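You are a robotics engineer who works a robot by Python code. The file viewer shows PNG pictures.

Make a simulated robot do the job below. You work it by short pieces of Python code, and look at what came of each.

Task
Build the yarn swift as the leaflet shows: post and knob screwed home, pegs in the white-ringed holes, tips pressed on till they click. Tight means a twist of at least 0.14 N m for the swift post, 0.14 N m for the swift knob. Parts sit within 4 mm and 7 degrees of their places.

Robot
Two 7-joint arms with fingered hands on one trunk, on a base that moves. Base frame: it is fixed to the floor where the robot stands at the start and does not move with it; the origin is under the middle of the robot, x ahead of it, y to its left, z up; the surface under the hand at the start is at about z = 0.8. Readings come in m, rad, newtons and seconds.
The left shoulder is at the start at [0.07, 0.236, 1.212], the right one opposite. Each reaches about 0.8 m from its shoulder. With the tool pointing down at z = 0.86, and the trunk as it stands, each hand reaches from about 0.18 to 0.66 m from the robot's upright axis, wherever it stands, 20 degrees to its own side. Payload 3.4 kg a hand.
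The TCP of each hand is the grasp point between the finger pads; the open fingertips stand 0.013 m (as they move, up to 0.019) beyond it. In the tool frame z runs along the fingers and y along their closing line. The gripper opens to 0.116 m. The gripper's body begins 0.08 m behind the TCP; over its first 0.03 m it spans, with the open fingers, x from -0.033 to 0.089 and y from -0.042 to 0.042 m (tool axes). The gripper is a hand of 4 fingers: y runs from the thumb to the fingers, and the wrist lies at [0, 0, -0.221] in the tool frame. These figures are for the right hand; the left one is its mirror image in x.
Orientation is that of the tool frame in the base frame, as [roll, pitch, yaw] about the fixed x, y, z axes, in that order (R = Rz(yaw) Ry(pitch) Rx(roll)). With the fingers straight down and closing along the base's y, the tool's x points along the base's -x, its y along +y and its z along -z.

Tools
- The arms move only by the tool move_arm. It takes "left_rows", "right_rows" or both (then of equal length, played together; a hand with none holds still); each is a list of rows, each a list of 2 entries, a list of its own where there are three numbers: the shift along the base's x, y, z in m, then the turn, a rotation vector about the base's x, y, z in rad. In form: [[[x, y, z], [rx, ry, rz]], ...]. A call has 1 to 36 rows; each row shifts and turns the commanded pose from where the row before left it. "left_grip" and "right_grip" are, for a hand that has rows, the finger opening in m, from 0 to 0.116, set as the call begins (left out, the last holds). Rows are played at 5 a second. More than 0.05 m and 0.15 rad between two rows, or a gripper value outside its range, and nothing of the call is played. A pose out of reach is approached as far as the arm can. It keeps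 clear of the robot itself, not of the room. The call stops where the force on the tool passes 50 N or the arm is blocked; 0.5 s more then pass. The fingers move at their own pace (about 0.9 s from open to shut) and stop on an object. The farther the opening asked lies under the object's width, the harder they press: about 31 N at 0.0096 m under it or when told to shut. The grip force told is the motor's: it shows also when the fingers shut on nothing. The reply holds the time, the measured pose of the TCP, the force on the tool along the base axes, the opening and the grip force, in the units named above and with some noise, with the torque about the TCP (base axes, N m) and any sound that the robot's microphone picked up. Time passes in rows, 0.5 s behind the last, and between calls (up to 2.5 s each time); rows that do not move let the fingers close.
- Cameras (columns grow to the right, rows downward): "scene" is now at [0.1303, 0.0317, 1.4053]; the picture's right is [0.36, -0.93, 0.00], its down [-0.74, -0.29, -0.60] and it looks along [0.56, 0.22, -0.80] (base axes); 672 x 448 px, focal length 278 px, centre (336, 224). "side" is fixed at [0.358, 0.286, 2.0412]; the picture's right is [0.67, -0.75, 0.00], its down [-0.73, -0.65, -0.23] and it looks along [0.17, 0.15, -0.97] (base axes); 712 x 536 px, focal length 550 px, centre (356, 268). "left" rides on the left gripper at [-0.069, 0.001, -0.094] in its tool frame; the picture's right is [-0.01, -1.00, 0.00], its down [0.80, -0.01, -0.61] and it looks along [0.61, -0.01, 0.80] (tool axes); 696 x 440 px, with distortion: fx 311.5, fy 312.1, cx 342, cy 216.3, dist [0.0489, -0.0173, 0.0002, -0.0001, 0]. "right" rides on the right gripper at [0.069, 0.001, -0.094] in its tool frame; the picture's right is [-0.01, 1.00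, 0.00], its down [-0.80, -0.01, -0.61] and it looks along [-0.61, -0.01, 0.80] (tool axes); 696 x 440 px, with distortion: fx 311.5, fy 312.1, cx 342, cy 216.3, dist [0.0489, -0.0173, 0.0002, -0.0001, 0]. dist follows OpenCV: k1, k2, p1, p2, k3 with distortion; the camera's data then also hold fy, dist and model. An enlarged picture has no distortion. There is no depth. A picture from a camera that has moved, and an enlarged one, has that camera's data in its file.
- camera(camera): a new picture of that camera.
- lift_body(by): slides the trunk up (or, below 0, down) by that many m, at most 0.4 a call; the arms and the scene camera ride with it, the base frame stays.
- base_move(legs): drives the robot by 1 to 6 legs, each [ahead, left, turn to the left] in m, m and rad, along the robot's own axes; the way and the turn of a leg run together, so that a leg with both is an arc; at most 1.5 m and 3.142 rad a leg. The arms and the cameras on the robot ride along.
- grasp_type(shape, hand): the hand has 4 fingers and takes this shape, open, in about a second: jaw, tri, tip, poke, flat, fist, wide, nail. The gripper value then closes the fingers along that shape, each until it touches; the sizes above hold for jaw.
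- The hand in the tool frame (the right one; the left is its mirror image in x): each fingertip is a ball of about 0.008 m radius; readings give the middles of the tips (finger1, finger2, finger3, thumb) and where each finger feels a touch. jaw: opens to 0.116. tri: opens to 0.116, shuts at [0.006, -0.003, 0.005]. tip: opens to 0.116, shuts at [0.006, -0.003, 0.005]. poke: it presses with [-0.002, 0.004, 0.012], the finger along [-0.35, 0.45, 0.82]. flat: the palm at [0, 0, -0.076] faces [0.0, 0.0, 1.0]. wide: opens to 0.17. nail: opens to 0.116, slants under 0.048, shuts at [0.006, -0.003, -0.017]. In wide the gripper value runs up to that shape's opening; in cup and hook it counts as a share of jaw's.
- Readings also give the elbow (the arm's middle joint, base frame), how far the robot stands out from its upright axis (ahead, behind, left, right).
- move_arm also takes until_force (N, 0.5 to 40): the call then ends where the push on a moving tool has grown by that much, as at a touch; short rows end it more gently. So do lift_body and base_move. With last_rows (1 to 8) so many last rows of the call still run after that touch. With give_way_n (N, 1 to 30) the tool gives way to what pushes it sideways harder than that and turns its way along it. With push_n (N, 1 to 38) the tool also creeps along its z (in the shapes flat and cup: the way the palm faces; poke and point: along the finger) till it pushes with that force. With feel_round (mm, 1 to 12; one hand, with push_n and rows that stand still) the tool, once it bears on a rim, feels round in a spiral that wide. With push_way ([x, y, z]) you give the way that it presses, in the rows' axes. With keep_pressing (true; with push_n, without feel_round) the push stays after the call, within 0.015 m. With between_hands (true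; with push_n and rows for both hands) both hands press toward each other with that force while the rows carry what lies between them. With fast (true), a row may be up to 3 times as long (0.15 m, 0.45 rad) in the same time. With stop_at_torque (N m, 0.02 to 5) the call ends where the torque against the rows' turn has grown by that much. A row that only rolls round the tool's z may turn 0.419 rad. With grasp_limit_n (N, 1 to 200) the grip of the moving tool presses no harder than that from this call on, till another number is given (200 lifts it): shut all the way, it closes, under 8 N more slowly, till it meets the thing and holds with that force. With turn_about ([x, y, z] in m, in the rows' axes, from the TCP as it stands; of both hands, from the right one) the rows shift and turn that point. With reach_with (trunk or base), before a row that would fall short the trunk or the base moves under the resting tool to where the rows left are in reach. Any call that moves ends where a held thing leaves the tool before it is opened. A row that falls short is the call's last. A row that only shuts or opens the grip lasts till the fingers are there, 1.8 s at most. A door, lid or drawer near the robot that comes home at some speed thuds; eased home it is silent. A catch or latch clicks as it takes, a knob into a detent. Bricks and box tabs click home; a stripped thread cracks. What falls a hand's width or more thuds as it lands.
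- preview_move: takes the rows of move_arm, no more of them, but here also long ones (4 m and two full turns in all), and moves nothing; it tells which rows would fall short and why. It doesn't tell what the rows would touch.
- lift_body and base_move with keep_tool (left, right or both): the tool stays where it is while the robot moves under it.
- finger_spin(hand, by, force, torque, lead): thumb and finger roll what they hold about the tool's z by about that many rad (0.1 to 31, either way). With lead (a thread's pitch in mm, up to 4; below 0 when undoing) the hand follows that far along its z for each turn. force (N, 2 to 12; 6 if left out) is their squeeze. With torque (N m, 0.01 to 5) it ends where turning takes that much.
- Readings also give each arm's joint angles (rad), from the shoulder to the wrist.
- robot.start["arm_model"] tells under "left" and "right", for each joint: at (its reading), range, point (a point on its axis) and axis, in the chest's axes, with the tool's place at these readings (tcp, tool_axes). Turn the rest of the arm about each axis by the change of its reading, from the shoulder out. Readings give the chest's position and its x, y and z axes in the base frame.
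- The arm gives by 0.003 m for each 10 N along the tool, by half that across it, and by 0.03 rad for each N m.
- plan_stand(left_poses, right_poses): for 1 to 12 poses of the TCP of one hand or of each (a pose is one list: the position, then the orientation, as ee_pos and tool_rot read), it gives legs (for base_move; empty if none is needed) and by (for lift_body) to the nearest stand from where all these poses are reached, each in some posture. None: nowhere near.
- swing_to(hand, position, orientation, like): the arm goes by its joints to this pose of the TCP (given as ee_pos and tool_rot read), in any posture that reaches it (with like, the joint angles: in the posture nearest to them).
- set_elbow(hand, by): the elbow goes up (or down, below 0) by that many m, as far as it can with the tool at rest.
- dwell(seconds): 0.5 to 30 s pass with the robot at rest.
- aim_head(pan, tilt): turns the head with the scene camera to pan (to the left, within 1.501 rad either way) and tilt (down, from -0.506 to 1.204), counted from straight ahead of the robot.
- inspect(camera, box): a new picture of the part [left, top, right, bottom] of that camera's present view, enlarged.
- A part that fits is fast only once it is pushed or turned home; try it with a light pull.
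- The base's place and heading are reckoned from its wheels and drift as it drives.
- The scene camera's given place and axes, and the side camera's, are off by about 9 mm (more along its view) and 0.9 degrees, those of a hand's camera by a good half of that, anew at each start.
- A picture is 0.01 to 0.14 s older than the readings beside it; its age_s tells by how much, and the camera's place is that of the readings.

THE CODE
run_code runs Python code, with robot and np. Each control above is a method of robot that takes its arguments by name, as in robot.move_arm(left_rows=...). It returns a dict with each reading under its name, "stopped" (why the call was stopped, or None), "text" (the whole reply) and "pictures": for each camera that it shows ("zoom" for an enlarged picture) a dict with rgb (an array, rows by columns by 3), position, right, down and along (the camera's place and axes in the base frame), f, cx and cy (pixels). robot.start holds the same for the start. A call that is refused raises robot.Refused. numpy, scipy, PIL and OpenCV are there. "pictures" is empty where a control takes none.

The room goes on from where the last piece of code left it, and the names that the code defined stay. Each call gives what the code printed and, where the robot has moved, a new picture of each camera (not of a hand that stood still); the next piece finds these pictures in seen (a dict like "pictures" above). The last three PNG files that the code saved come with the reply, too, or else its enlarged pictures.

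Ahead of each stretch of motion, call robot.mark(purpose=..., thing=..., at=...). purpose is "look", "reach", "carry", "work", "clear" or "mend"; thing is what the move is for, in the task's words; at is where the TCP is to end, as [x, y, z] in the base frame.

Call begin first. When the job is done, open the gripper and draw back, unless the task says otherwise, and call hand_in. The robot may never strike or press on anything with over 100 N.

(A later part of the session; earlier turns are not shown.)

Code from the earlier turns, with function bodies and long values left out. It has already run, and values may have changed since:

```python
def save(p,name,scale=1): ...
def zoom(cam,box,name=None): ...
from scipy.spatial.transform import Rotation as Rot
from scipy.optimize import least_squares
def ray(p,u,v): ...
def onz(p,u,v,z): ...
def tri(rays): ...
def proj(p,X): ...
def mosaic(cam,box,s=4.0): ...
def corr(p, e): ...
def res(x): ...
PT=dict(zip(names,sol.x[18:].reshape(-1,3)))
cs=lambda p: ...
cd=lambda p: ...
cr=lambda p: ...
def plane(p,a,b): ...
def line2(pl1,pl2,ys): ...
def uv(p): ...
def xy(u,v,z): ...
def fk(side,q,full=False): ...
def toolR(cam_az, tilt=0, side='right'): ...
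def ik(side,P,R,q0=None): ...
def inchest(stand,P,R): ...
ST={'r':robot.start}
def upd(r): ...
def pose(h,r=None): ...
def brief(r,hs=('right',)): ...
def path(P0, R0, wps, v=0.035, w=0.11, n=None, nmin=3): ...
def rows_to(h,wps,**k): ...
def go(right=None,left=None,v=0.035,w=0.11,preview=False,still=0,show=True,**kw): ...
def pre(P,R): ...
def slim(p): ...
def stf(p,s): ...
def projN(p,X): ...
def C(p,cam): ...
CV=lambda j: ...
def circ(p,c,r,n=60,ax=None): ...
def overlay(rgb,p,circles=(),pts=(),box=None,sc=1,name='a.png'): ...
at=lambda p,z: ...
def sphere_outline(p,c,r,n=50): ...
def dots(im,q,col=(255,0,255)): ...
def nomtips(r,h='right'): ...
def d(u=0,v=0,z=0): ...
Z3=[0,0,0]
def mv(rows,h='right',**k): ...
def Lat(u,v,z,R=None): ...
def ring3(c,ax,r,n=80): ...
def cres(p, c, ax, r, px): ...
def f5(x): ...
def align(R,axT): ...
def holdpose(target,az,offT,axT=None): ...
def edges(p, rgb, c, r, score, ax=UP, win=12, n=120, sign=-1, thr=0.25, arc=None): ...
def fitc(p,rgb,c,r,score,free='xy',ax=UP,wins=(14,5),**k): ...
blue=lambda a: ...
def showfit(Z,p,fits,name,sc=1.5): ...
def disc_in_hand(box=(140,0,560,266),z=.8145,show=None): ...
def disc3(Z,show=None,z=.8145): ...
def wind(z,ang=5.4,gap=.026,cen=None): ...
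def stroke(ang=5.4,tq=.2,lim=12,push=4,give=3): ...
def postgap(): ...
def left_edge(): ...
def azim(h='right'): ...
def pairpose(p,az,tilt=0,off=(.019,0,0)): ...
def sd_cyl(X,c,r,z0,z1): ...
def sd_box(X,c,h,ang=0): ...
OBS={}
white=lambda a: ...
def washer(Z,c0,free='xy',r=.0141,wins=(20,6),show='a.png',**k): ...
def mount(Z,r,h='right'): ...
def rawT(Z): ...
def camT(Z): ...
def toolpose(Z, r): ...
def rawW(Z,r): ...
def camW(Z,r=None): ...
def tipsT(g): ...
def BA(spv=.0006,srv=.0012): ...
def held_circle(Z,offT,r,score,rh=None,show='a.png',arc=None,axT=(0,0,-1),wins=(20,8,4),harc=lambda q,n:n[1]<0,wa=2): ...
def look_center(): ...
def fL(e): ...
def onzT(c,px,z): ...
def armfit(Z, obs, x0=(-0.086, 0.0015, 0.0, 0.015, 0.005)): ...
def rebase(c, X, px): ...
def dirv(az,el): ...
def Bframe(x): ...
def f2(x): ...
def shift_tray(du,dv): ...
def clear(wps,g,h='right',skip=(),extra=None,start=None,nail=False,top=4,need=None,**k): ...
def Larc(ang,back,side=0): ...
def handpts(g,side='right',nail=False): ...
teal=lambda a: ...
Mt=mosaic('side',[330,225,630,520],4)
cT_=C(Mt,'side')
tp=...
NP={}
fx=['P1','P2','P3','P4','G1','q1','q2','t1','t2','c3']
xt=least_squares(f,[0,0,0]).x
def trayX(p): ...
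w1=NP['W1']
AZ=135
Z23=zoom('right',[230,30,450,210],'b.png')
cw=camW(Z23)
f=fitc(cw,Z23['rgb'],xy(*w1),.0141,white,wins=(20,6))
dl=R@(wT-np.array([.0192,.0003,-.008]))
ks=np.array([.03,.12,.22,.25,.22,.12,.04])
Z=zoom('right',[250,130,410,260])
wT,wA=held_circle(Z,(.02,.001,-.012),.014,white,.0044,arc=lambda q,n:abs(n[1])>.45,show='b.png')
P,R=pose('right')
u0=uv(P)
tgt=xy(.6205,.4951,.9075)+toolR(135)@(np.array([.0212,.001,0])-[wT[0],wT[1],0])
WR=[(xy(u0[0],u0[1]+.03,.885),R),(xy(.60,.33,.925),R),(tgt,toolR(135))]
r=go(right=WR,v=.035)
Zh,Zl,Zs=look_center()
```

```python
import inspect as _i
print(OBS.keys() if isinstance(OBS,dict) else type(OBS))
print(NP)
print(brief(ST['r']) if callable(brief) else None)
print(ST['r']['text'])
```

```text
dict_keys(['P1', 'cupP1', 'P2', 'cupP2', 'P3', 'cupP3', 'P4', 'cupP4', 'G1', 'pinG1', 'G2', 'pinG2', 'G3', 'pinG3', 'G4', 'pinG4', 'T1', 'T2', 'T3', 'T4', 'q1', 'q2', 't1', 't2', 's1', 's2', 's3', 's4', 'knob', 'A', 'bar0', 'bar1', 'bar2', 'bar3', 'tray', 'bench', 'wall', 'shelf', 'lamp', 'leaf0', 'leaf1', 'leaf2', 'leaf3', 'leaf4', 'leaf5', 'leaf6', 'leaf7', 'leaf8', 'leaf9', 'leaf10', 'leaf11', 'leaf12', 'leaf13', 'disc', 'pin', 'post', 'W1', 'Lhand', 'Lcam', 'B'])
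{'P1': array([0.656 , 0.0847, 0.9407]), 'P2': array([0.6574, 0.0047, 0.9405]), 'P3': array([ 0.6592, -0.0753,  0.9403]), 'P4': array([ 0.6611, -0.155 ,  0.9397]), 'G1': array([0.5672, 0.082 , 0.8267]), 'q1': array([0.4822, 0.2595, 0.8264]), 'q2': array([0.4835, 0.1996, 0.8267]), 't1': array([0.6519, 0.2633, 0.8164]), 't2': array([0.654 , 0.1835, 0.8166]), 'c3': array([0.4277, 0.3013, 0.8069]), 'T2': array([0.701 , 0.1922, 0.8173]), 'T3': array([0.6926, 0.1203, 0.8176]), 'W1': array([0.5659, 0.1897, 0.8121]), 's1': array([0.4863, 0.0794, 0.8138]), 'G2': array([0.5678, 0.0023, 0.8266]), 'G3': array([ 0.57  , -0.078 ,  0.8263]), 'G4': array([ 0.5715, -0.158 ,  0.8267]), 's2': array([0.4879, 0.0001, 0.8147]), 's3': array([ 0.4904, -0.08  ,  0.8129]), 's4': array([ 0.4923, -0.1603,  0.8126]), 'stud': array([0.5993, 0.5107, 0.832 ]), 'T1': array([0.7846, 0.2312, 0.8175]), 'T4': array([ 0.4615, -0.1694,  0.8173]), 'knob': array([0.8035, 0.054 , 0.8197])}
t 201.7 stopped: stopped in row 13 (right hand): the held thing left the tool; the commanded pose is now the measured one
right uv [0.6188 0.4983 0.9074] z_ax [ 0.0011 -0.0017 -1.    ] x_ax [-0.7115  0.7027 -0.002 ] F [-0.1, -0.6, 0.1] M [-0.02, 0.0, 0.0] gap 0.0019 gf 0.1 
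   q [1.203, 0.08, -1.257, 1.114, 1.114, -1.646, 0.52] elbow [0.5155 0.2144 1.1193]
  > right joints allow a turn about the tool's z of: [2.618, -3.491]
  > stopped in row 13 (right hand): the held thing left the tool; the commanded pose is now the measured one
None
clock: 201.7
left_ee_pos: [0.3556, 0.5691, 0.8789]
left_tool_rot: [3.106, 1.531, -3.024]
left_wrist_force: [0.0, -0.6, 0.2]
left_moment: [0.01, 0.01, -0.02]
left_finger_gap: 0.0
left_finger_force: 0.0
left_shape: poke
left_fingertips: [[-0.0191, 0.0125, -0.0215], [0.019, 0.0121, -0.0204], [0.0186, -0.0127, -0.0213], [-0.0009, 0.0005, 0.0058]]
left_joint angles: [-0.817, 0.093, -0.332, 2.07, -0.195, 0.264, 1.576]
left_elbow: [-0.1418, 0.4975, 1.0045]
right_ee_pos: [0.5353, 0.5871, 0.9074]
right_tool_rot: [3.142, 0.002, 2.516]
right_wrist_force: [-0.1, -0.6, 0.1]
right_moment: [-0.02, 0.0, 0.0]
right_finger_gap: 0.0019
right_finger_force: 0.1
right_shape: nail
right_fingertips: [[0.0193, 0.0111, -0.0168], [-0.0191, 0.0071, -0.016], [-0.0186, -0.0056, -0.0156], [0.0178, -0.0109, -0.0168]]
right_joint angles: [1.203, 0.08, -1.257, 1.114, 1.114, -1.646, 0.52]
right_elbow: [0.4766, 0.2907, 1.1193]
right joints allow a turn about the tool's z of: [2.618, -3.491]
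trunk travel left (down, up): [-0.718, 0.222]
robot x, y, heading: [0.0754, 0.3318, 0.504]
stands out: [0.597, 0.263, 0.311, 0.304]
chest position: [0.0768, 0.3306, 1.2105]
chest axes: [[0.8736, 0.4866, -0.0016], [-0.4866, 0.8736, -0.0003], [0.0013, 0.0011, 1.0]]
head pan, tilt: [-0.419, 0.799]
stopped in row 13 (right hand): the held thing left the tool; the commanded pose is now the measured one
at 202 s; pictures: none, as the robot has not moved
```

```python
Zr=robot.camera(camera='right')['pictures']['right']
Zl=robot.camera(camera='left')['pictures']['left']
from PIL import Image
Image.fromarray(Zr['rgb']).save('r.png');Image.fromarray(Zl['rgb']).save('l.png')
Zs=robot.camera(camera='scene')['pictures']['scene']
Image.fromarray(Zs['rgb']).save('s.png')
```

```text
at 202 s; pictures: r.png, l.png, s.png
```

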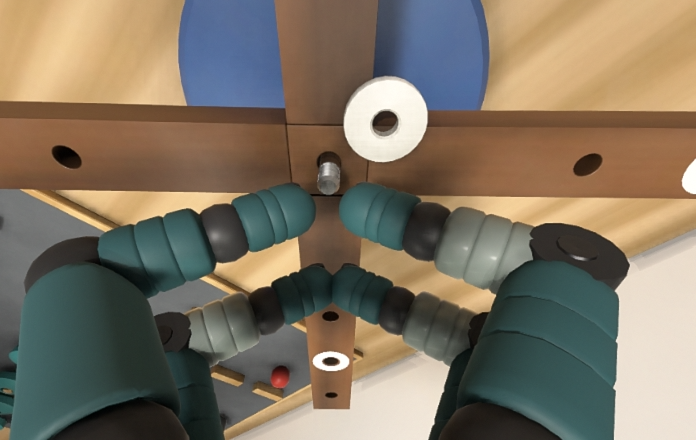

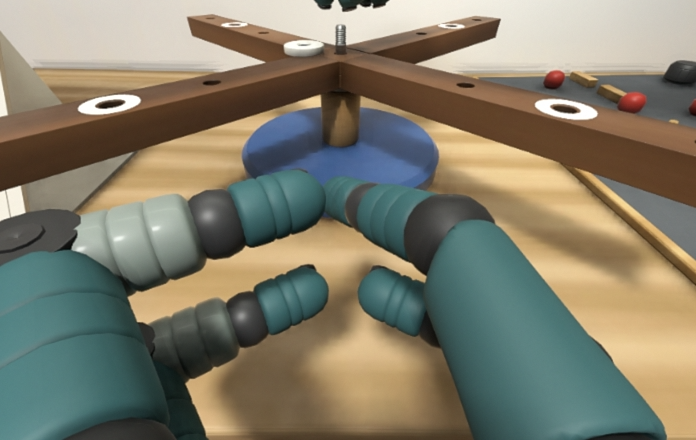

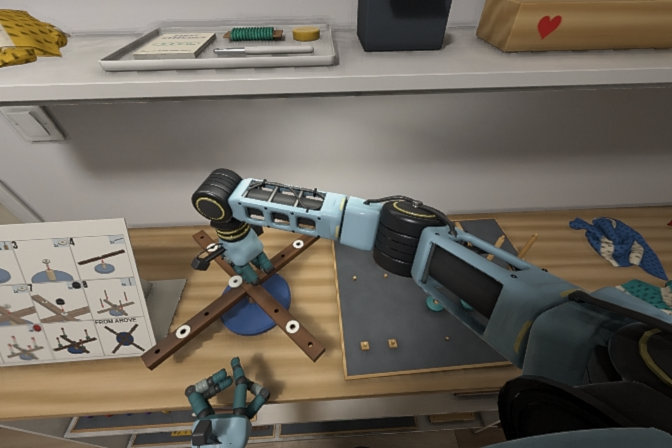

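```python
Zr2=zoom('right',[290,60,450,210],'a.png')
Zl2=zoom('left',[265,0,385,76],'b.png')
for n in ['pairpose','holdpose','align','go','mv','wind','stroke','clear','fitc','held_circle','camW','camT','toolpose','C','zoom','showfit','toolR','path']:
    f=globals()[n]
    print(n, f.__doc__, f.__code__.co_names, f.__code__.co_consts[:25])
    
```

```text
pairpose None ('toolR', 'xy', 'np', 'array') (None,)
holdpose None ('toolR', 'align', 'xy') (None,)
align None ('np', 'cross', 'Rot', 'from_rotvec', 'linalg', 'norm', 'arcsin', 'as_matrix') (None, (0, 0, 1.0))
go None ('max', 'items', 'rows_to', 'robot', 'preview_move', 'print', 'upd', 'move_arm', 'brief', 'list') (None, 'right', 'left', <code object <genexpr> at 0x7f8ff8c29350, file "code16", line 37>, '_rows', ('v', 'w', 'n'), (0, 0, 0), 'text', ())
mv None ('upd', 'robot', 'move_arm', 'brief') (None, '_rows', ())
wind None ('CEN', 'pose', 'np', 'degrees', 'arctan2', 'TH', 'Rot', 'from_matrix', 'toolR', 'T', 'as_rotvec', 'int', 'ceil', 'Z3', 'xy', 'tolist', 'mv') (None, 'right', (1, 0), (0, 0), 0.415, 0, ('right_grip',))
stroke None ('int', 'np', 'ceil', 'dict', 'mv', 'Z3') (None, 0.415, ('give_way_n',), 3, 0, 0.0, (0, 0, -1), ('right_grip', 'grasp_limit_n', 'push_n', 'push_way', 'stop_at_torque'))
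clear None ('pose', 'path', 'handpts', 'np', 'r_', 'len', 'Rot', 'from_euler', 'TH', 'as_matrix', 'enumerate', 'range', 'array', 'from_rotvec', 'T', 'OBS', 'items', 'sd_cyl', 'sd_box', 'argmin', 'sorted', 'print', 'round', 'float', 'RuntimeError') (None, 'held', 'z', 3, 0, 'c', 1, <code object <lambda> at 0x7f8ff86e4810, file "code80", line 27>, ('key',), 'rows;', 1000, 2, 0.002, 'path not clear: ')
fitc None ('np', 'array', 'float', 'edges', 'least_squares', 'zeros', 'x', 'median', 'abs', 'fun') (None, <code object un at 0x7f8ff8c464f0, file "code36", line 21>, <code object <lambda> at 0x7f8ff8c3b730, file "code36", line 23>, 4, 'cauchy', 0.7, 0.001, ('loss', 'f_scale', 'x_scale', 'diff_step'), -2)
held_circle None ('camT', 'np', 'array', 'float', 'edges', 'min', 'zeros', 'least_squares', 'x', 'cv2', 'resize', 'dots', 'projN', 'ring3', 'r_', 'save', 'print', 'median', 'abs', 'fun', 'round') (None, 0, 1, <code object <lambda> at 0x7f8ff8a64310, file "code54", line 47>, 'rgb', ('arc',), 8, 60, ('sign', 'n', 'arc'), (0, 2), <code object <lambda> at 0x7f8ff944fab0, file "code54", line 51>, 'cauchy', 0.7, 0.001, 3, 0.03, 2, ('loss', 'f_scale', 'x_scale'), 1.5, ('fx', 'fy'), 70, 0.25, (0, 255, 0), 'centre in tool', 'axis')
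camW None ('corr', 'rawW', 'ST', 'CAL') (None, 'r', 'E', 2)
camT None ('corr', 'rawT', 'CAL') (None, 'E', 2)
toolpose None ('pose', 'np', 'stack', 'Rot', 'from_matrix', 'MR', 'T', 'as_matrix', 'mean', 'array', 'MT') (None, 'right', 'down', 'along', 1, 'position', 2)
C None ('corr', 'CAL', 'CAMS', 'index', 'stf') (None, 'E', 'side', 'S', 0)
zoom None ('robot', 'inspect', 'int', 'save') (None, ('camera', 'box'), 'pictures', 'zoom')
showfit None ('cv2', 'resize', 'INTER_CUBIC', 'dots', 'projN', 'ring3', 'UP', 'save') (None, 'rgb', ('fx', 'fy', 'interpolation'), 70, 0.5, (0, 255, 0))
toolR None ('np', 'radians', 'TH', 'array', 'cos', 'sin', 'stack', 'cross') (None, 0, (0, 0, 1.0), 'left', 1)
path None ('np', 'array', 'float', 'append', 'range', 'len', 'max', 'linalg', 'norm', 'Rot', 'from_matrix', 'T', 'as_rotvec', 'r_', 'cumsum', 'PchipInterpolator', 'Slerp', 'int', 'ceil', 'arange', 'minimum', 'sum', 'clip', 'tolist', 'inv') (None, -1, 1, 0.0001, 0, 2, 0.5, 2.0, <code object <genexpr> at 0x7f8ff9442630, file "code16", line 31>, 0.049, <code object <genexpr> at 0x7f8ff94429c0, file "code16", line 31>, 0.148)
at 202 s; pictures: a.png, b.png
```

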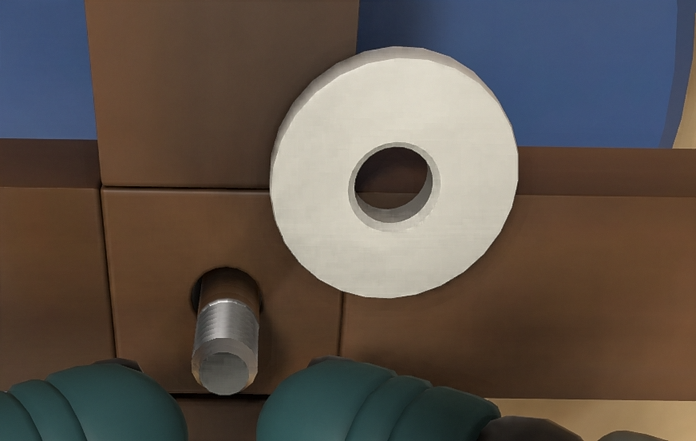

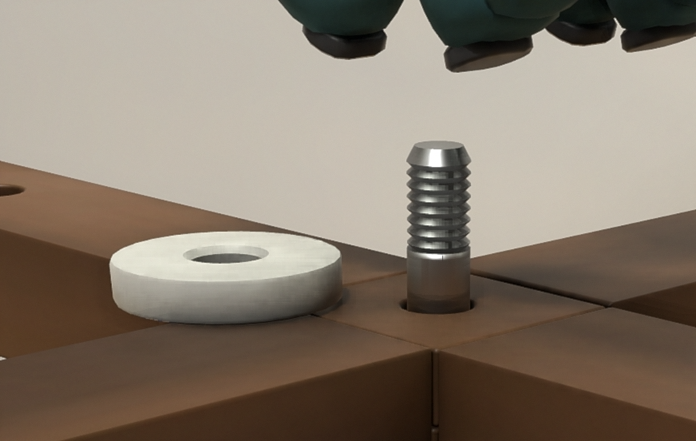

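```python
print(OBS['W1'],OBS['pin'],OBS['A'],OBS['B'],OBS['Lhand'],OBS['Lcam'])
c=camW(Zr2)
print(c.keys())
for z in (0.892,0.895):
    for px in [(394,187),(271,180),(519,180),(392,297)]:
        print(z,px,np.round(uv(onz(c,*px,z)),4))
print('pin top',[np.round(uv(onz(c,225,372,z)),4) for z in (0.9035,0.9065)])
print('pin hole',[np.round(uv(onz(c,226,297,z)),4) for z in (0.887,0.890)])
for z in (0.887,0.890):
    A_=uv(onz(c,101,187,z));B_=uv(onz(c,343,193,z));C_=uv(onz(c,112,392,z));D_=uv(onz(c,340,396,z))
    print(z,np.round((A_+B_+C_+D_)/4,4),np.linalg.norm(A_-B_),np.linalg.norm(A_-C_),np.linalg.norm(C_-D_))
res=fitc(c,Zr2['rgb'],onz(c,394,182,0.895),0.013,white,free='xyr')
print(res)
```

```text
('c', array([0.5659, 0.1897, 0.8121]), 0.014, 0.8, 0.8125) ('c', (0.608, 0.5095), 0.004, 0.8, 0.908) ('b', array([0.608 , 0.5097, 0.879 ]), array([0.015 , 0.22  , 0.0095]), np.float64(44.160488441694184)) ('b', array([0.608 , 0.5097, 0.879 ]), array([0.015 , 0.22  , 0.0095]), 134.1) ('b', array([0.385, 0.51 , 0.875]), array([0.07 , 0.078, 0.035]), 0) ('b', array([0.34 , 0.509, 0.94 ]), array([0.025, 0.017, 0.035]), 0)
dict_keys(['position', 'right', 'down', 'along', 'f', 'cx', 'cy'])
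0.892 (394, 187) [0.609 0.535 0.892]
0.892 (271, 180) [0.598  0.5253 0.892 ]
0.892 (519, 180) [0.6188 0.546  0.892 ]
0.892 (392, 297) [0.6199 0.5254 0.892 ]
0.895 (394, 187) [0.6079 0.5356 0.895 ]
0.895 (271, 180) [0.5972 0.5261 0.895 ]
0.895 (519, 180) [0.6174 0.5462 0.895 ]
0.895 (392, 297) [0.6185 0.5262 0.895 ]
pin top [array([0.6079, 0.5076, 0.9035]), array([0.6067, 0.5091, 0.9065])]
pin hole [array([0.6065, 0.5083, 0.887 ]), array([0.6055, 0.5096, 0.89  ])]
0.887 [0.6066 0.5079 0.887 ] 0.030155240764014657 0.030526648581050506 0.03296406502264932
0.89 [0.6056 0.5091 0.89  ] 0.029347807108347605 0.029709270147498894 0.032081422574685874
(array([0.5188, 0.6222, 0.895 ]), np.float64(0.014146599532980255), array([[498.6509, 101.5727],
       [495.2106,  95.8874],
       [491.3724,  90.377 ],
       [486.7161,  85.5216],
       [474.1305,  79.8024],
       [468.498 ,  76.3523],
       [462.8448,  72.9059],
       [457.1659,  69.3689],
       [450.9698,  66.7569],
       [444.5708,  64.5965],
       [431.578 ,  60.5274],
       [424.8374,  59.158 ],
       [417.9419,  58.6035],
       [411.0222,  58.2443],
       [404.0695,  57.8679],
       [397.0537,  57.6989],
       [390.0655,  58.5937],
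       [383.1512,  60.0107],
       [376.1628,  61.0657],
       [369.1966,  62.4584],
       [362.4814,  64.8137],
       [355.9415,  67.6088],
       [349.4204,  70.4064],
       [342.8782,  73.1994],
       [336.6143,  76.5649],
       [330.8507,  80.7198],
       [325.1487,  84.8818],
       [319.4337,  89.0005],
       [313.8456,  93.2875],
       [309.1014,  98.4554],
       [304.4813, 103.6507],
       [299.9255, 108.8451],
       [295.2722, 113.9516],
       [291.7443, 119.8312],
       [288.5084, 125.7947],
       [285.0803, 131.5796],
       [281.8696, 137.4504],
       [277.3505, 149.8557],
       [275.4993, 156.0964],
       [270.4032, 161.5894],
       [270.2241, 168.2324],
       [269.6784, 174.6849],
       [269.3649, 181.0788],
       [269.2493, 187.4155],
       [269.8444, 193.6738],
       [270.8617, 199.8074],
       [272.0746, 205.8212],
       [273.0061, 211.8246],
       [274.299 , 217.7256],
       [276.1109, 223.4473],
       [278.6948, 228.8334],
       [280.9377, 234.2928],
       [283.1043, 239.792 ],
       [286.0713, 244.8609],
       [289.5587, 249.5574],
       [292.8598, 254.3402],
       [296.5654, 258.7963],
       [300.2212, 263.2947],
       [304.4767, 267.214 ],
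       [308.9994, 270.7971],
       [313.392 , 274.5151],
       [317.7054, 278.4082],
       [322.7779, 281.2132],
       [327.9109, 283.8683],
       [333.0687, 286.4698],
       [338.256 , 289.0688],
       [343.6882, 291.1446],
       [349.3612, 292.5172],
       [354.969 , 294.0988],
       [360.6345, 295.5847],
       [366.4072, 296.7252],
       [372.3192, 296.9376],
       [378.2123, 297.3118],
       [384.1375, 297.5813],
       [390.1079, 297.7718],
       [396.0489, 296.9188],
       [401.9814, 296.0278],
       [407.9291, 295.1147],
       [413.9481, 294.319 ],
       [419.7928, 292.6198],
       [425.4943, 290.4281],
       [431.2877, 288.4808],
       [437.0354, 286.3149],
       [442.649 , 283.7632],
       [447.9995, 280.655 ],
       [453.3087, 277.4677],
       [458.6242, 274.2514],
       [463.8783, 270.879 ],
       [468.5627, 266.7214],
       [473.2781, 262.6148],
       [477.9052, 258.3906],
       [482.6634, 254.2475],
       [486.5912, 249.3063],
       [490.4362, 244.3157],
       [494.1536, 239.2291],
       [497.9748, 234.1882],
       [501.1618, 228.7243],
       [503.8494, 222.9971],
       [506.565 , 217.3004],
       [509.1997, 211.5547],
       [511.7244, 205.7328],
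       [513.1593, 199.5526],
       [514.7292, 193.4304],
       [516.0546, 187.2468],
       [517.3176, 181.027 ],
       [517.6472, 174.6946],
       [517.7276, 168.3666],
       [517.7291, 162.0371],
       [517.6568, 155.6789],
       [516.8267, 149.3747],
       [515.4848, 143.1577],
       [513.9596, 136.9818],
       [512.3169, 130.8116],
       [510.6194, 124.5926],
       [507.8488, 118.7756],
       [504.7611, 113.1125],
       [501.639 , 107.438 ]]), 0.30828119186444736)
at 202 s; pictures: none, as the robot has not moved
```

```python
PIN=np.array([0.6056,0.5094]); OBS['pin']=('c',tuple(PIN),0.004,0.8,0.908); OBS.pop('W1',None)
Wc=uv(res[0]); print(Wc)
P,R=pairpose((Wc[0],Wc[1],0.895),128,0,(0.019,0,-0.007))
wps=[(at(P,0.9075),R),(P,R)]
clear(wps,0.038,nail=True,skip=('A','B','post','disc'),v=0.02)
robot.mark(purpose='mend',thing='second washer (slipped onto the cross)',at=P.tolist())
r=go(right=wps,v=0.012,right_grip=0.038,until_force=4)
Zr2=zoom('right',[220,60,460,290],'a.png')
Zl2=zoom('left',[255,0,395,88],'b.png')
```

```text
[0.6079 0.5355 0.895 ]
5 rows; [('pin', 7, 'tip', 2), ('bench', 75, 'tip', 5), ('lamp', 93, 'housing', 2), ('Lhand', 94, 'knuckle', 5)]
t 203.9 stopped: None
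right uv [0.6201 0.5222 0.8883] z_ax [ 0.0001 -0.0012 -1.    ] x_ax [-0.6136  0.7896 -0.001 ] F [0.5, 0.0, -0.3] M [-0.02, -0.01, 0.0] gap 0.0388 gf 0.0 
   q [1.19, -0.031, -1.258, 0.939, 1.075, -1.59, 0.597] elbow [0.5013 0.2371 1.1152]
  > right joints allow a turn about the tool's z of: [2.618, -3.665]
at 204 s; pictures: scene, right, side, a.png, b.png
```

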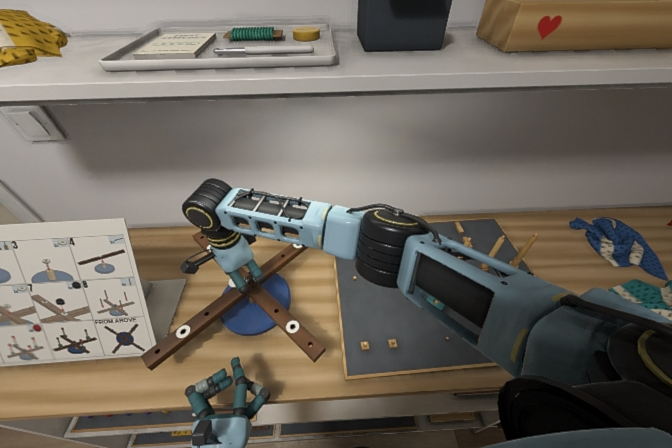

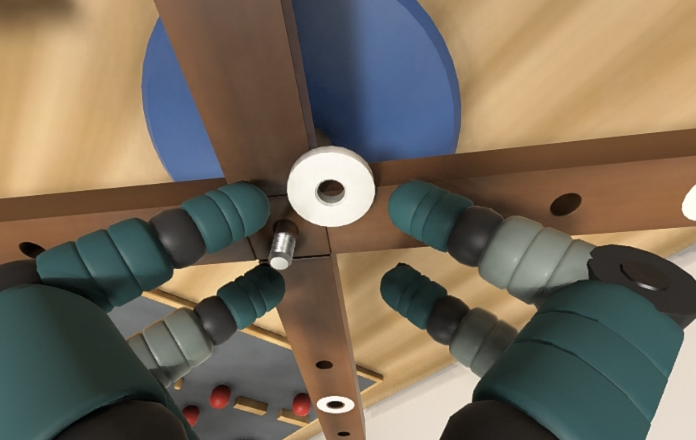

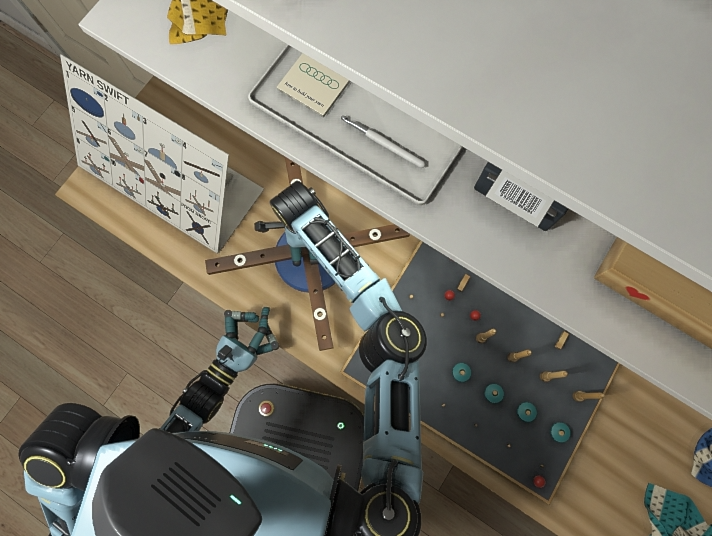

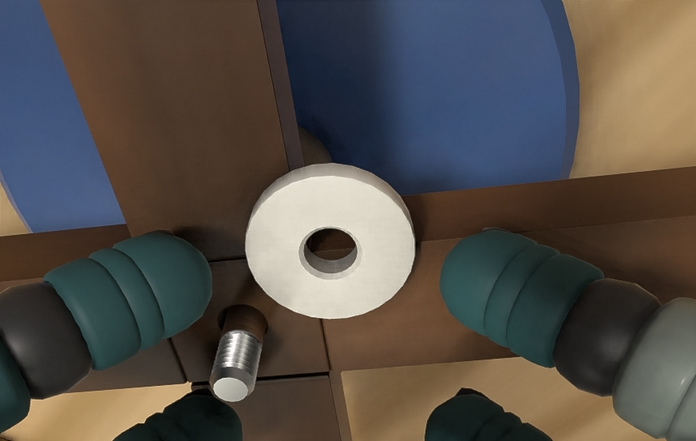

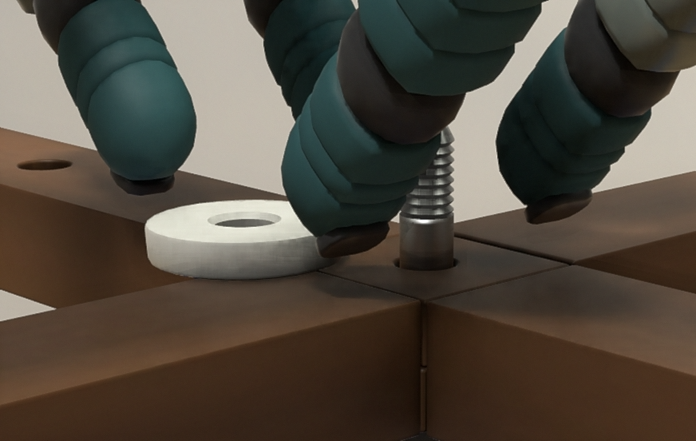

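```python
cT=camT(Zr2)
o=held_circle(Zr2,(0.019,0,-0.007),0.014,white,show='a.png')
print(o)
print(ST['r']['right_fingertips'])
c=camW(Zr2)
res=fitc(c,Zr2['rgb'],onz(c,330,245,0.895),0.014,white,free='xy')
print(uv(res[0]),res[3], (pose('right')[1].T@(res[0]-pose('right')[0])))
```

```text
centre in tool [ 0.0193  0.0003 -0.0079] axis [-0.0024  0.0107] res 0.13
(array([ 0.0193,  0.0003, -0.0079]), array([-0.0024,  0.0107, -0.9999]))
[[0.0192, 0.0261, -0.0161], [-0.019, 0.0261, -0.0168], [-0.0189, -0.025, -0.0155], [0.0183, -0.0252, -0.0157]]
[0.6081 0.5386 0.895 ] 0.5517544842356809 [ 0.0203  0.0006 -0.0067]
at 204 s; pictures: a.png
```

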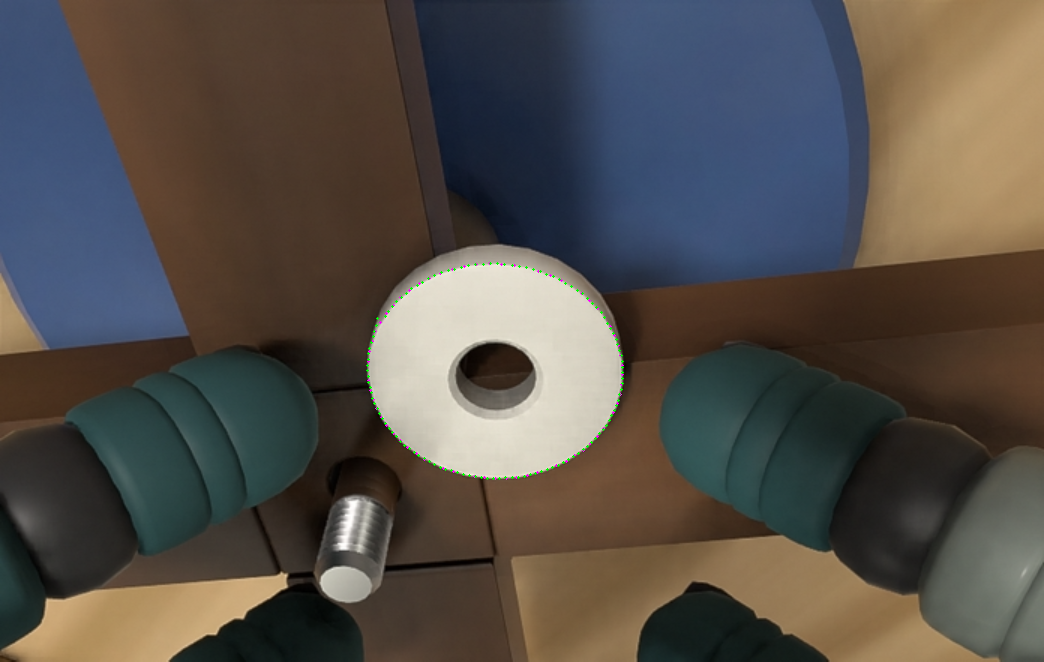

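```python
pt=uv(onz(c,231,389,0.907)); ph=uv(onz(c,241,322,0.890)); print('pin',pt,ph)
pinuv=(pt[:2]+ph[:2])/2
robot.mark(purpose='mend',thing='second washer',at=at(pose('right')[0],0.883).tolist())
r=mv([[Z3,Z3]]*3,push_n=3)
r=mv([[Z3,Z3]]*6,right_grip=0,grasp_limit_n=5,push_n=3)
print(r['right_fingertips'])
z0=pose('right')[0][2]
zoom('left',[255,0,395,88],'b.png')
assert 0.015<r['right_finger_gap']<0.034 or r['right_finger_force']>2, 'no hold'
P,R=pairpose((pinuv[0],pinuv[1],0.90),128,0,(0.0195,0,0))
robot.mark(purpose='carry',thing='second washer',at=at(P,0.886).tolist())
r=mv([[[0,0,0.008],Z3]]*3)
Zh=zoom('right',[250,90,410,270],'c.png')
offT,axT=held_circle(Zh,(0.0195,0.0005,-0.0115),0.014,white,show='a.png')
print(r['right_fingertips'])
```

```text
pin [0.608  0.5102 0.907 ] [0.6068 0.5105 0.89  ]
t 205.2 stopped: None
right uv [0.6194 0.5221 0.885 ] z_ax [ 0.0001 -0.0012 -1.    ] x_ax [-0.6136  0.7896 -0.001 ] F [0.0, 0.4, -0.4] M [0.0, -0.01, -0.03] gap 0.0388 gf 0.0 
   q [1.187, -0.037, -1.26, 0.927, 1.072, -1.583, 0.592] elbow [0.5004 0.2418 1.1182]
  > left_mean force: [-0.09, -0.01, -0.11]
  > right_mean force: [0.37, -0.1, 0.23]
  > right joints allow a turn about the tool's z of: [2.618, -3.491]
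t 208.2 stopped: None
right uv [0.6195 0.521  0.8853] z_ax [-0.0005 -0.0004 -1.    ] x_ax [-0.6136  0.7896  0.    ] F [-0.2, 0.7, 2.8] M [0.01, 0.02, 0.0] gap 0.0101 gf 4.6 
   q [1.185, -0.037, -1.258, 0.925, 1.072, -1.581, 0.588] elbow [0.5004 0.2418 1.1182]
  > left_mean force: [0.1, -0.04, -0.07]
  > right_mean force: [-0.33, 0.34, 3.5]
  > right_touch: [[0.0156, 0.0161, -0.0088], -, -, [0.0187, -0.012, -0.0096]]
  > right joints allow a turn about the tool's z of: [2.618, -3.491]
[[0.0187, 0.017, -0.0164], [-0.0192, 0.0068, -0.0179], [-0.0194, -0.0055, -0.0178], [0.0173, -0.0153, -0.0179]]
t 209.5 stopped: None
right uv [0.6211 0.5221 0.9078] z_ax [ 0.0001 -0.0012 -1.    ] x_ax [-0.6136  0.7896 -0.001 ] F [0.7, 0.1, -0.5] M [0.01, 0.03, -0.01] gap 0.01 gf 4.6 
   q [1.215, -0.026, -1.234, 0.962, 1.082, -1.632, 0.606] elbow [0.5035 0.242  1.1262]
  > right_touch: [[0.0164, 0.0156, -0.0088], -, -, [0.0189, -0.0135, -0.0094]]
  > right joints allow a turn about the tool's z of: [2.443, -3.665]
centre in tool [ 0.0205  0.0016 -0.0111] axis [0.1401 0.013 ] res 0.3
[[0.0187, 0.017, -0.0164], [-0.0192, 0.0068, -0.0179], [-0.0194, -0.0055, -0.0178], [0.0183, -0.0153, -0.0176]]
at 209 s; pictures: scene, right, side, b.png, c.png, a.png
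```

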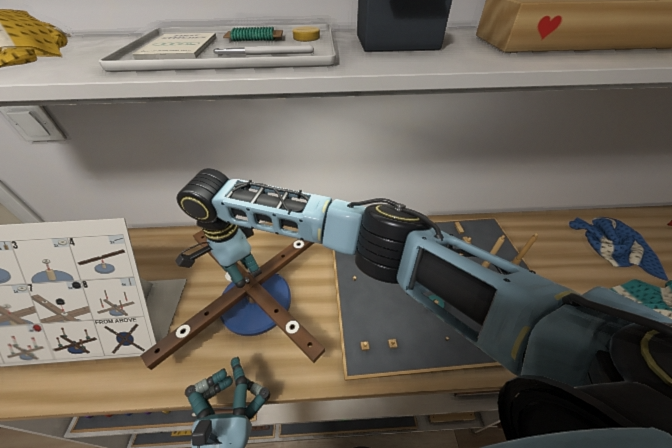

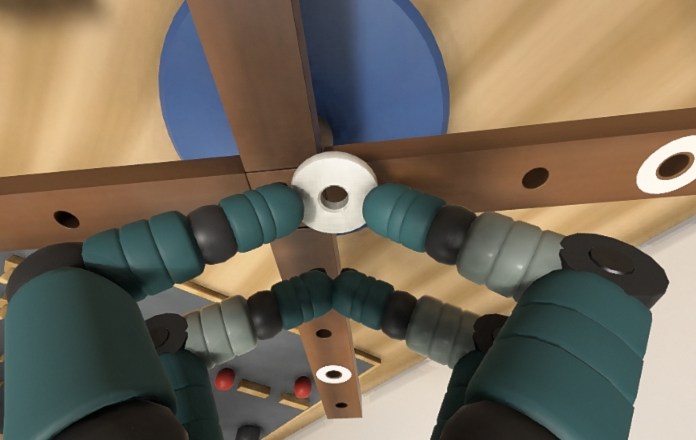

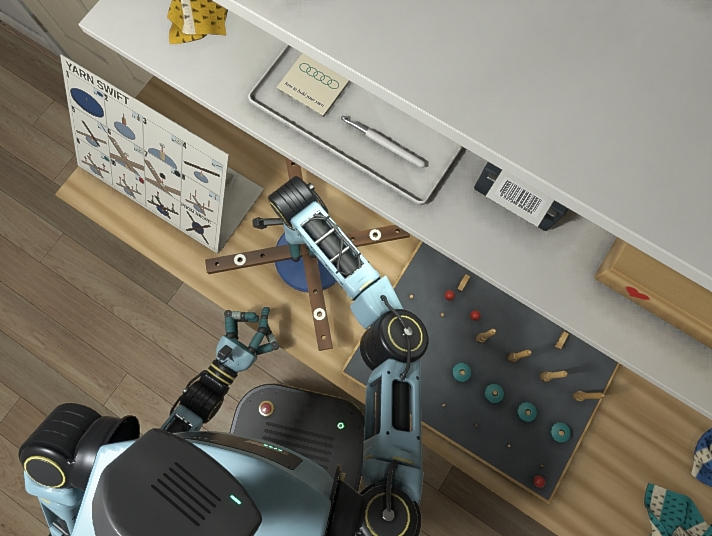

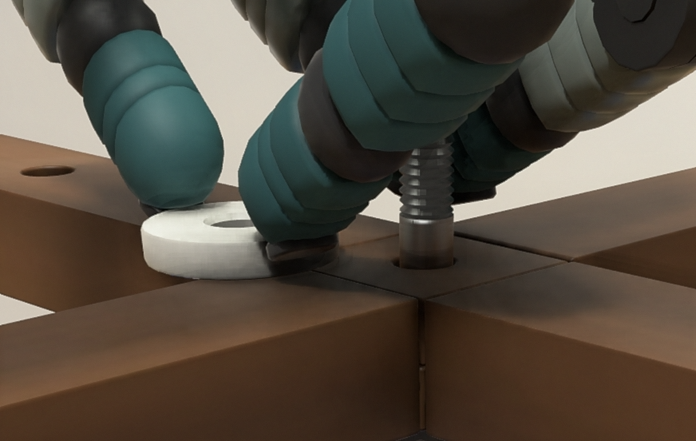

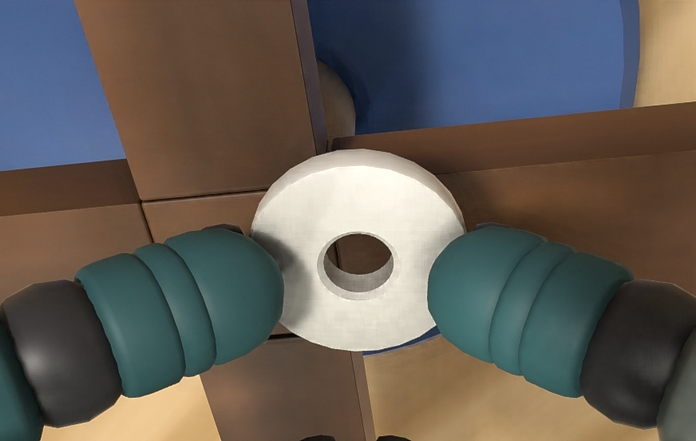

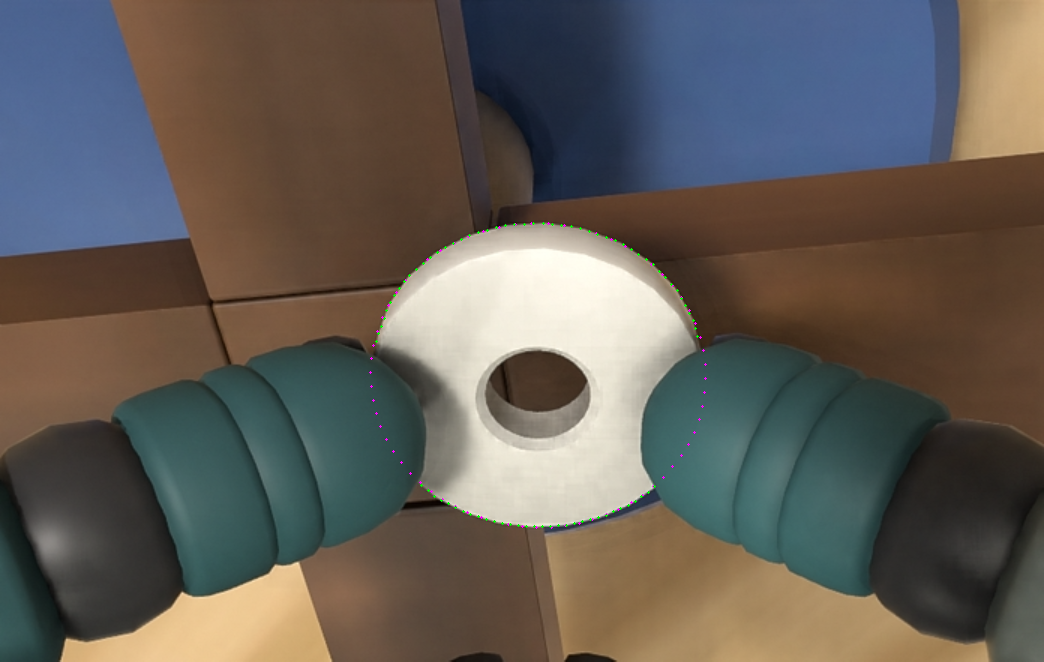

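```python
cT=camT(Zh)
offT=onz(cT,358.7,265.3,-0.0115); print(offT)
P,R=pairpose((pinuv[0],pinuv[1],0.90),128,0,(offT[0],offT[1],0))
r=go(right=[(at(P,0.9035),R)] if False else [(at(P,0.9075),R),(at(P,0.904),R)],v=0.012)
Zh=zoom('right',[250,90,410,270],'a.png')
Zl2=zoom('left',[285,0,405,76],'b.png')
```

```text
[ 0.0195  0.0016 -0.0115]
t 211.0 stopped: None
right uv [0.6177 0.4938 0.9044] z_ax [ 0.0001 -0.0012 -1.    ] x_ax [-0.6136  0.7896 -0.001 ] F [1.3, -0.3, 0.6] M [0.0, 0.0, 0.0] gap 0.01 gf 5.1 
   q [1.169, 0.096, -1.227, 1.145, 1.08, -1.66, 0.649] elbow [0.5144 0.2033 1.1123]
  > right_touch: [[0.0157, 0.0162, -0.0092], -, -, [0.0198, -0.0135, -0.0089]]
  > right joints allow a turn about the tool's z of: [2.793, -3.665]
at 211 s; pictures: scene, right, side, a.png, b.png
```

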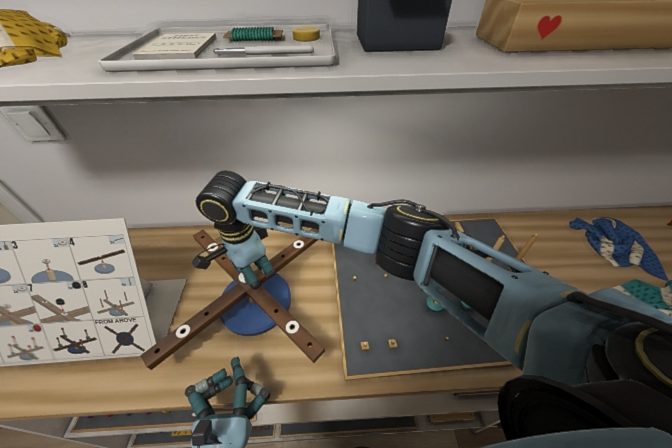

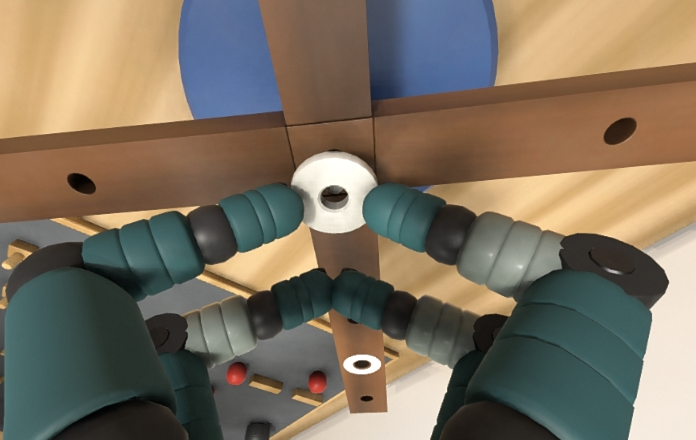

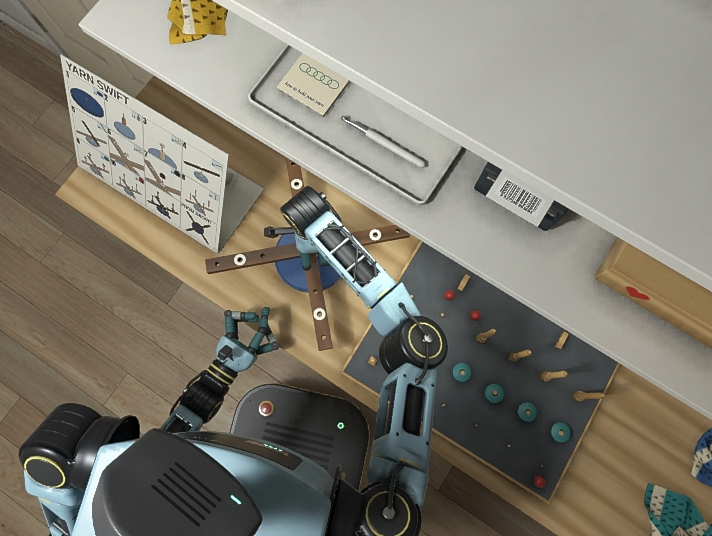

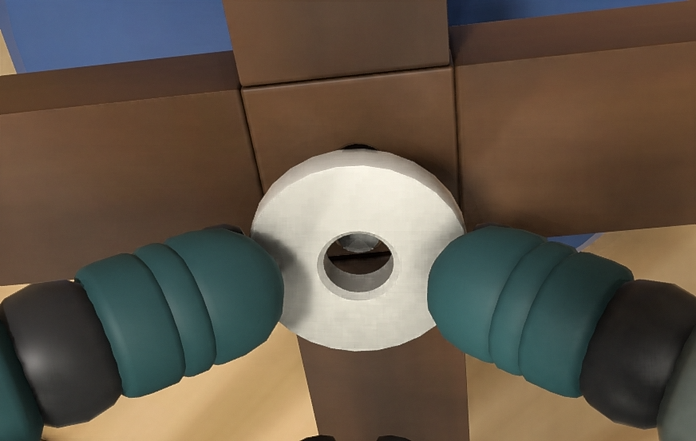

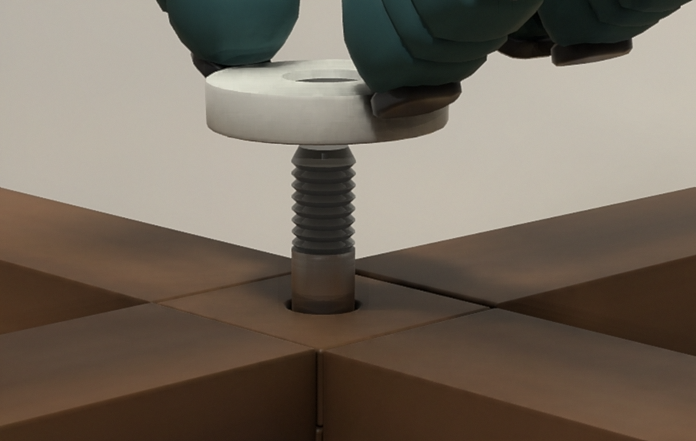

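```python
r=mv([[[0,0,-0.0045],Z3]]*4,until_force=3)
Zh=zoom('right',[250,90,410,270],'a.png')
Zl2=zoom('left',[285,0,405,76],'b.png')
```

```text
t 212.6 stopped: stopped in row 4 (right hand): the force on the tool changed by as much as was asked; the commanded pose now lies on the row's line, as far along as the tool got
right uv [0.6168 0.4921 0.8915] z_ax [ 0.0001 -0.0012 -1.    ] x_ax [-0.6136  0.7896 -0.001 ] F [0.3, 0.7, 0.5] M [0.0, 0.03, -0.01] gap 0.01 gf 4.8 
   q [1.148, 0.096, -1.234, 1.136, 1.066, -1.637, 0.644] elbow [0.5111 0.2041 1.1091]
  > right_touch: [[0.0175, 0.0157, -0.009], -, -, [0.0183, -0.0123, -0.0085]]
  > right joints allow a turn about the tool's z of: [2.793, -3.665]
  > stopped in row 4 (right hand): the force on the tool changed by as much as was asked; the commanded pose now lies on the row's line, as far along as the tool got
at 213 s; pictures: scene, right, side, a.png, b.png
```

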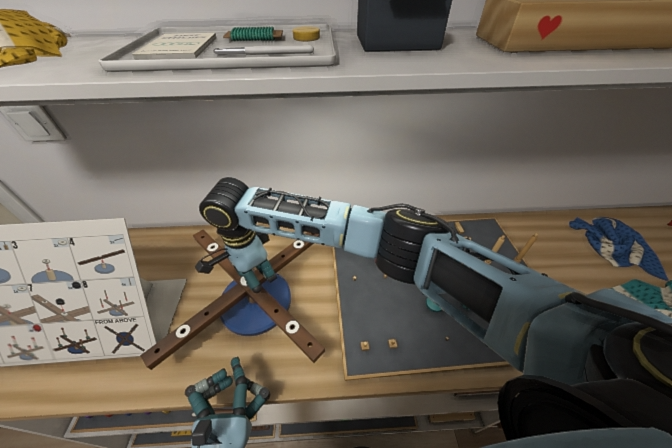

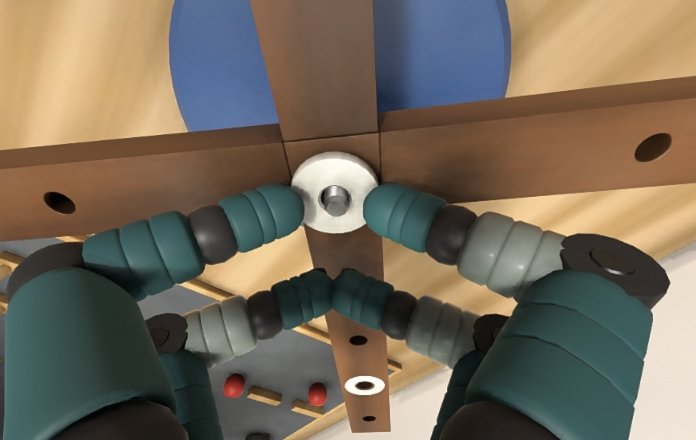

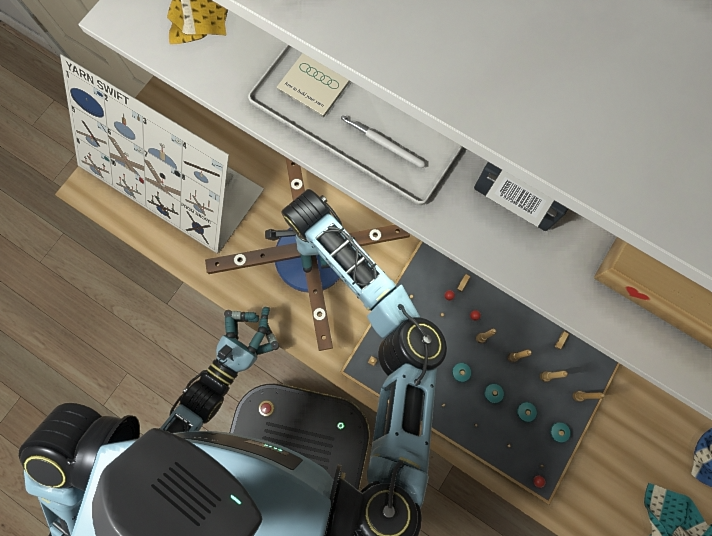

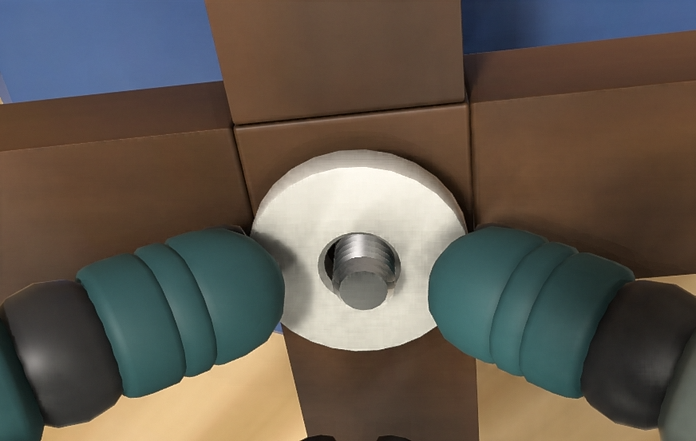

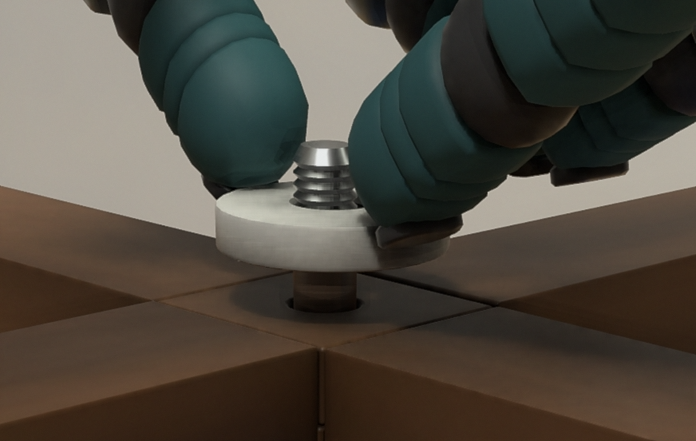

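```python
r=mv([[d(0.0004,0.001,-0.002).tolist(),Z3],[d(0.0002,0.0004,-0.002).tolist(),Z3],[[0,0,-0.002],Z3]],until_force=3)
robot.mark(purpose='clear',thing='second washer',at=at(pose('right')[0],0.915).tolist())
r=mv([[Z3,Z3]]*2,right_grip=0.04)
Zl2=zoom('left',[285,0,405,76],'b.png')
P0,R0=pose('right')
kn=NP['knob']
Rk=toolR(200,0)
wps=[(at(P0,0.925),R0),(xy(0.70,0.33,0.955),toolR(160,0)),(xy(0.79,0.13,0.93),toolR(190,0)),(xy(kn[0],kn[1],0.885),Rk)]
clear(wps,0.04,nail=True,skip=('A','B','post','disc','pin'))
go(right=wps,preview=True)
```

```text
Traceback (most recent call last):
  File "code102", line 1, in <module>
    r=mv([[d(0.0004,0.001,-0.002).tolist(),Z3],[d(0.0002,0.0004,-0.002).tolist(),Z3],[[0,0,-0.002],Z3]],until_force=3)
           ^^^^^^^^^^^^^^^^^^^^^^^^^^^^^
AttributeError: 'list' object has no attribute 'tolist'
at 213 s; pictures: none, as the robot has not moved
```

```python
r=mv([[d(0.0004,0.001,-0.002),Z3],[d(0.0002,0.0004,-0.002),Z3],[[0,0,-0.002],Z3]],until_force=3)
robot.mark(purpose='clear',thing='second washer',at=at(pose('right')[0],0.925).tolist())
r=mv([[Z3,Z3]]*2,right_grip=0.04)
Zl2=zoom('left',[285,0,405,76],'b.png')
P0,R0=pose('right')
kn=NP['knob']
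Rk=toolR(200,0)
wps=[(at(P0,0.925),R0),(xy(0.70,0.33,0.955),toolR(160,0)),(xy(0.79,0.13,0.93),toolR(190,0)),(xy(kn[0],kn[1],0.885),Rk)]
clear(wps,0.04,nail=True,skip=('A','B','post','disc','pin'))
go(right=wps,preview=True)
```

```text
t 213.7 stopped: stopped in row 3 (right hand): the force on the tool changed by as much as was asked; the commanded pose now lies on the row's line, as far along as the tool got
right uv [0.6171 0.4935 0.8908] z_ax [ 0.0001 -0.0012 -1.    ] x_ax [-0.6136  0.7896 -0.001 ] F [-0.3, 0.2, 0.6] M [-0.01, 0.01, -0.02] gap 0.01 gf 4.9 
   q [1.148, 0.091, -1.234, 1.129, 1.063, -1.637, 0.642] elbow [0.513  0.2052 1.107 ]
  > right_touch: [[0.017, 0.0164, -0.0089], -, -, [0.0188, -0.0128, -0.0089]]
  > right joints allow a turn about the tool's z of: [2.618, -3.665]
  > stopped in row 3 (right hand): the force on the tool changed by as much as was asked; the commanded pose now lies on the row's line, as far along as the tool got
t 215.0 stopped: None
right uv [0.6172 0.4936 0.8908] z_ax [ 0.0001 -0.0012 -1.    ] x_ax [-0.6136  0.7896 -0.001 ] F [0.4, -0.1, 0.2] M [0.0, 0.02, 0.0] gap 0.04 gf 0.1 
   q [1.148, 0.089, -1.234, 1.127, 1.063, -1.637, 0.642] elbow [0.513  0.2052 1.107 ]
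  > left_mean force: [0.09, -0.01, 0.11]
  > right_mean force: [0.33, 0.12, 0.08]
  > right joints allow a turn about the tool's z of: [2.618, -3.665]
18 rows; [('wall', 35, 'box', 18), ('lamp', 36, 'housing', 8), ('knob', 43, 'tip', 18), ('shelf', 56, 'housing', 8)]
18 every row is in reach
right fingertips at the last pose, as now bent (base frame): [[0.757, 0.192, 0.901], [0.791, 0.209, 0.902], [0.816, 0.164, 0.902], [0.784, 0.146, 0.902]]
at 215 s; pictures: scene, right, side, b.png
```

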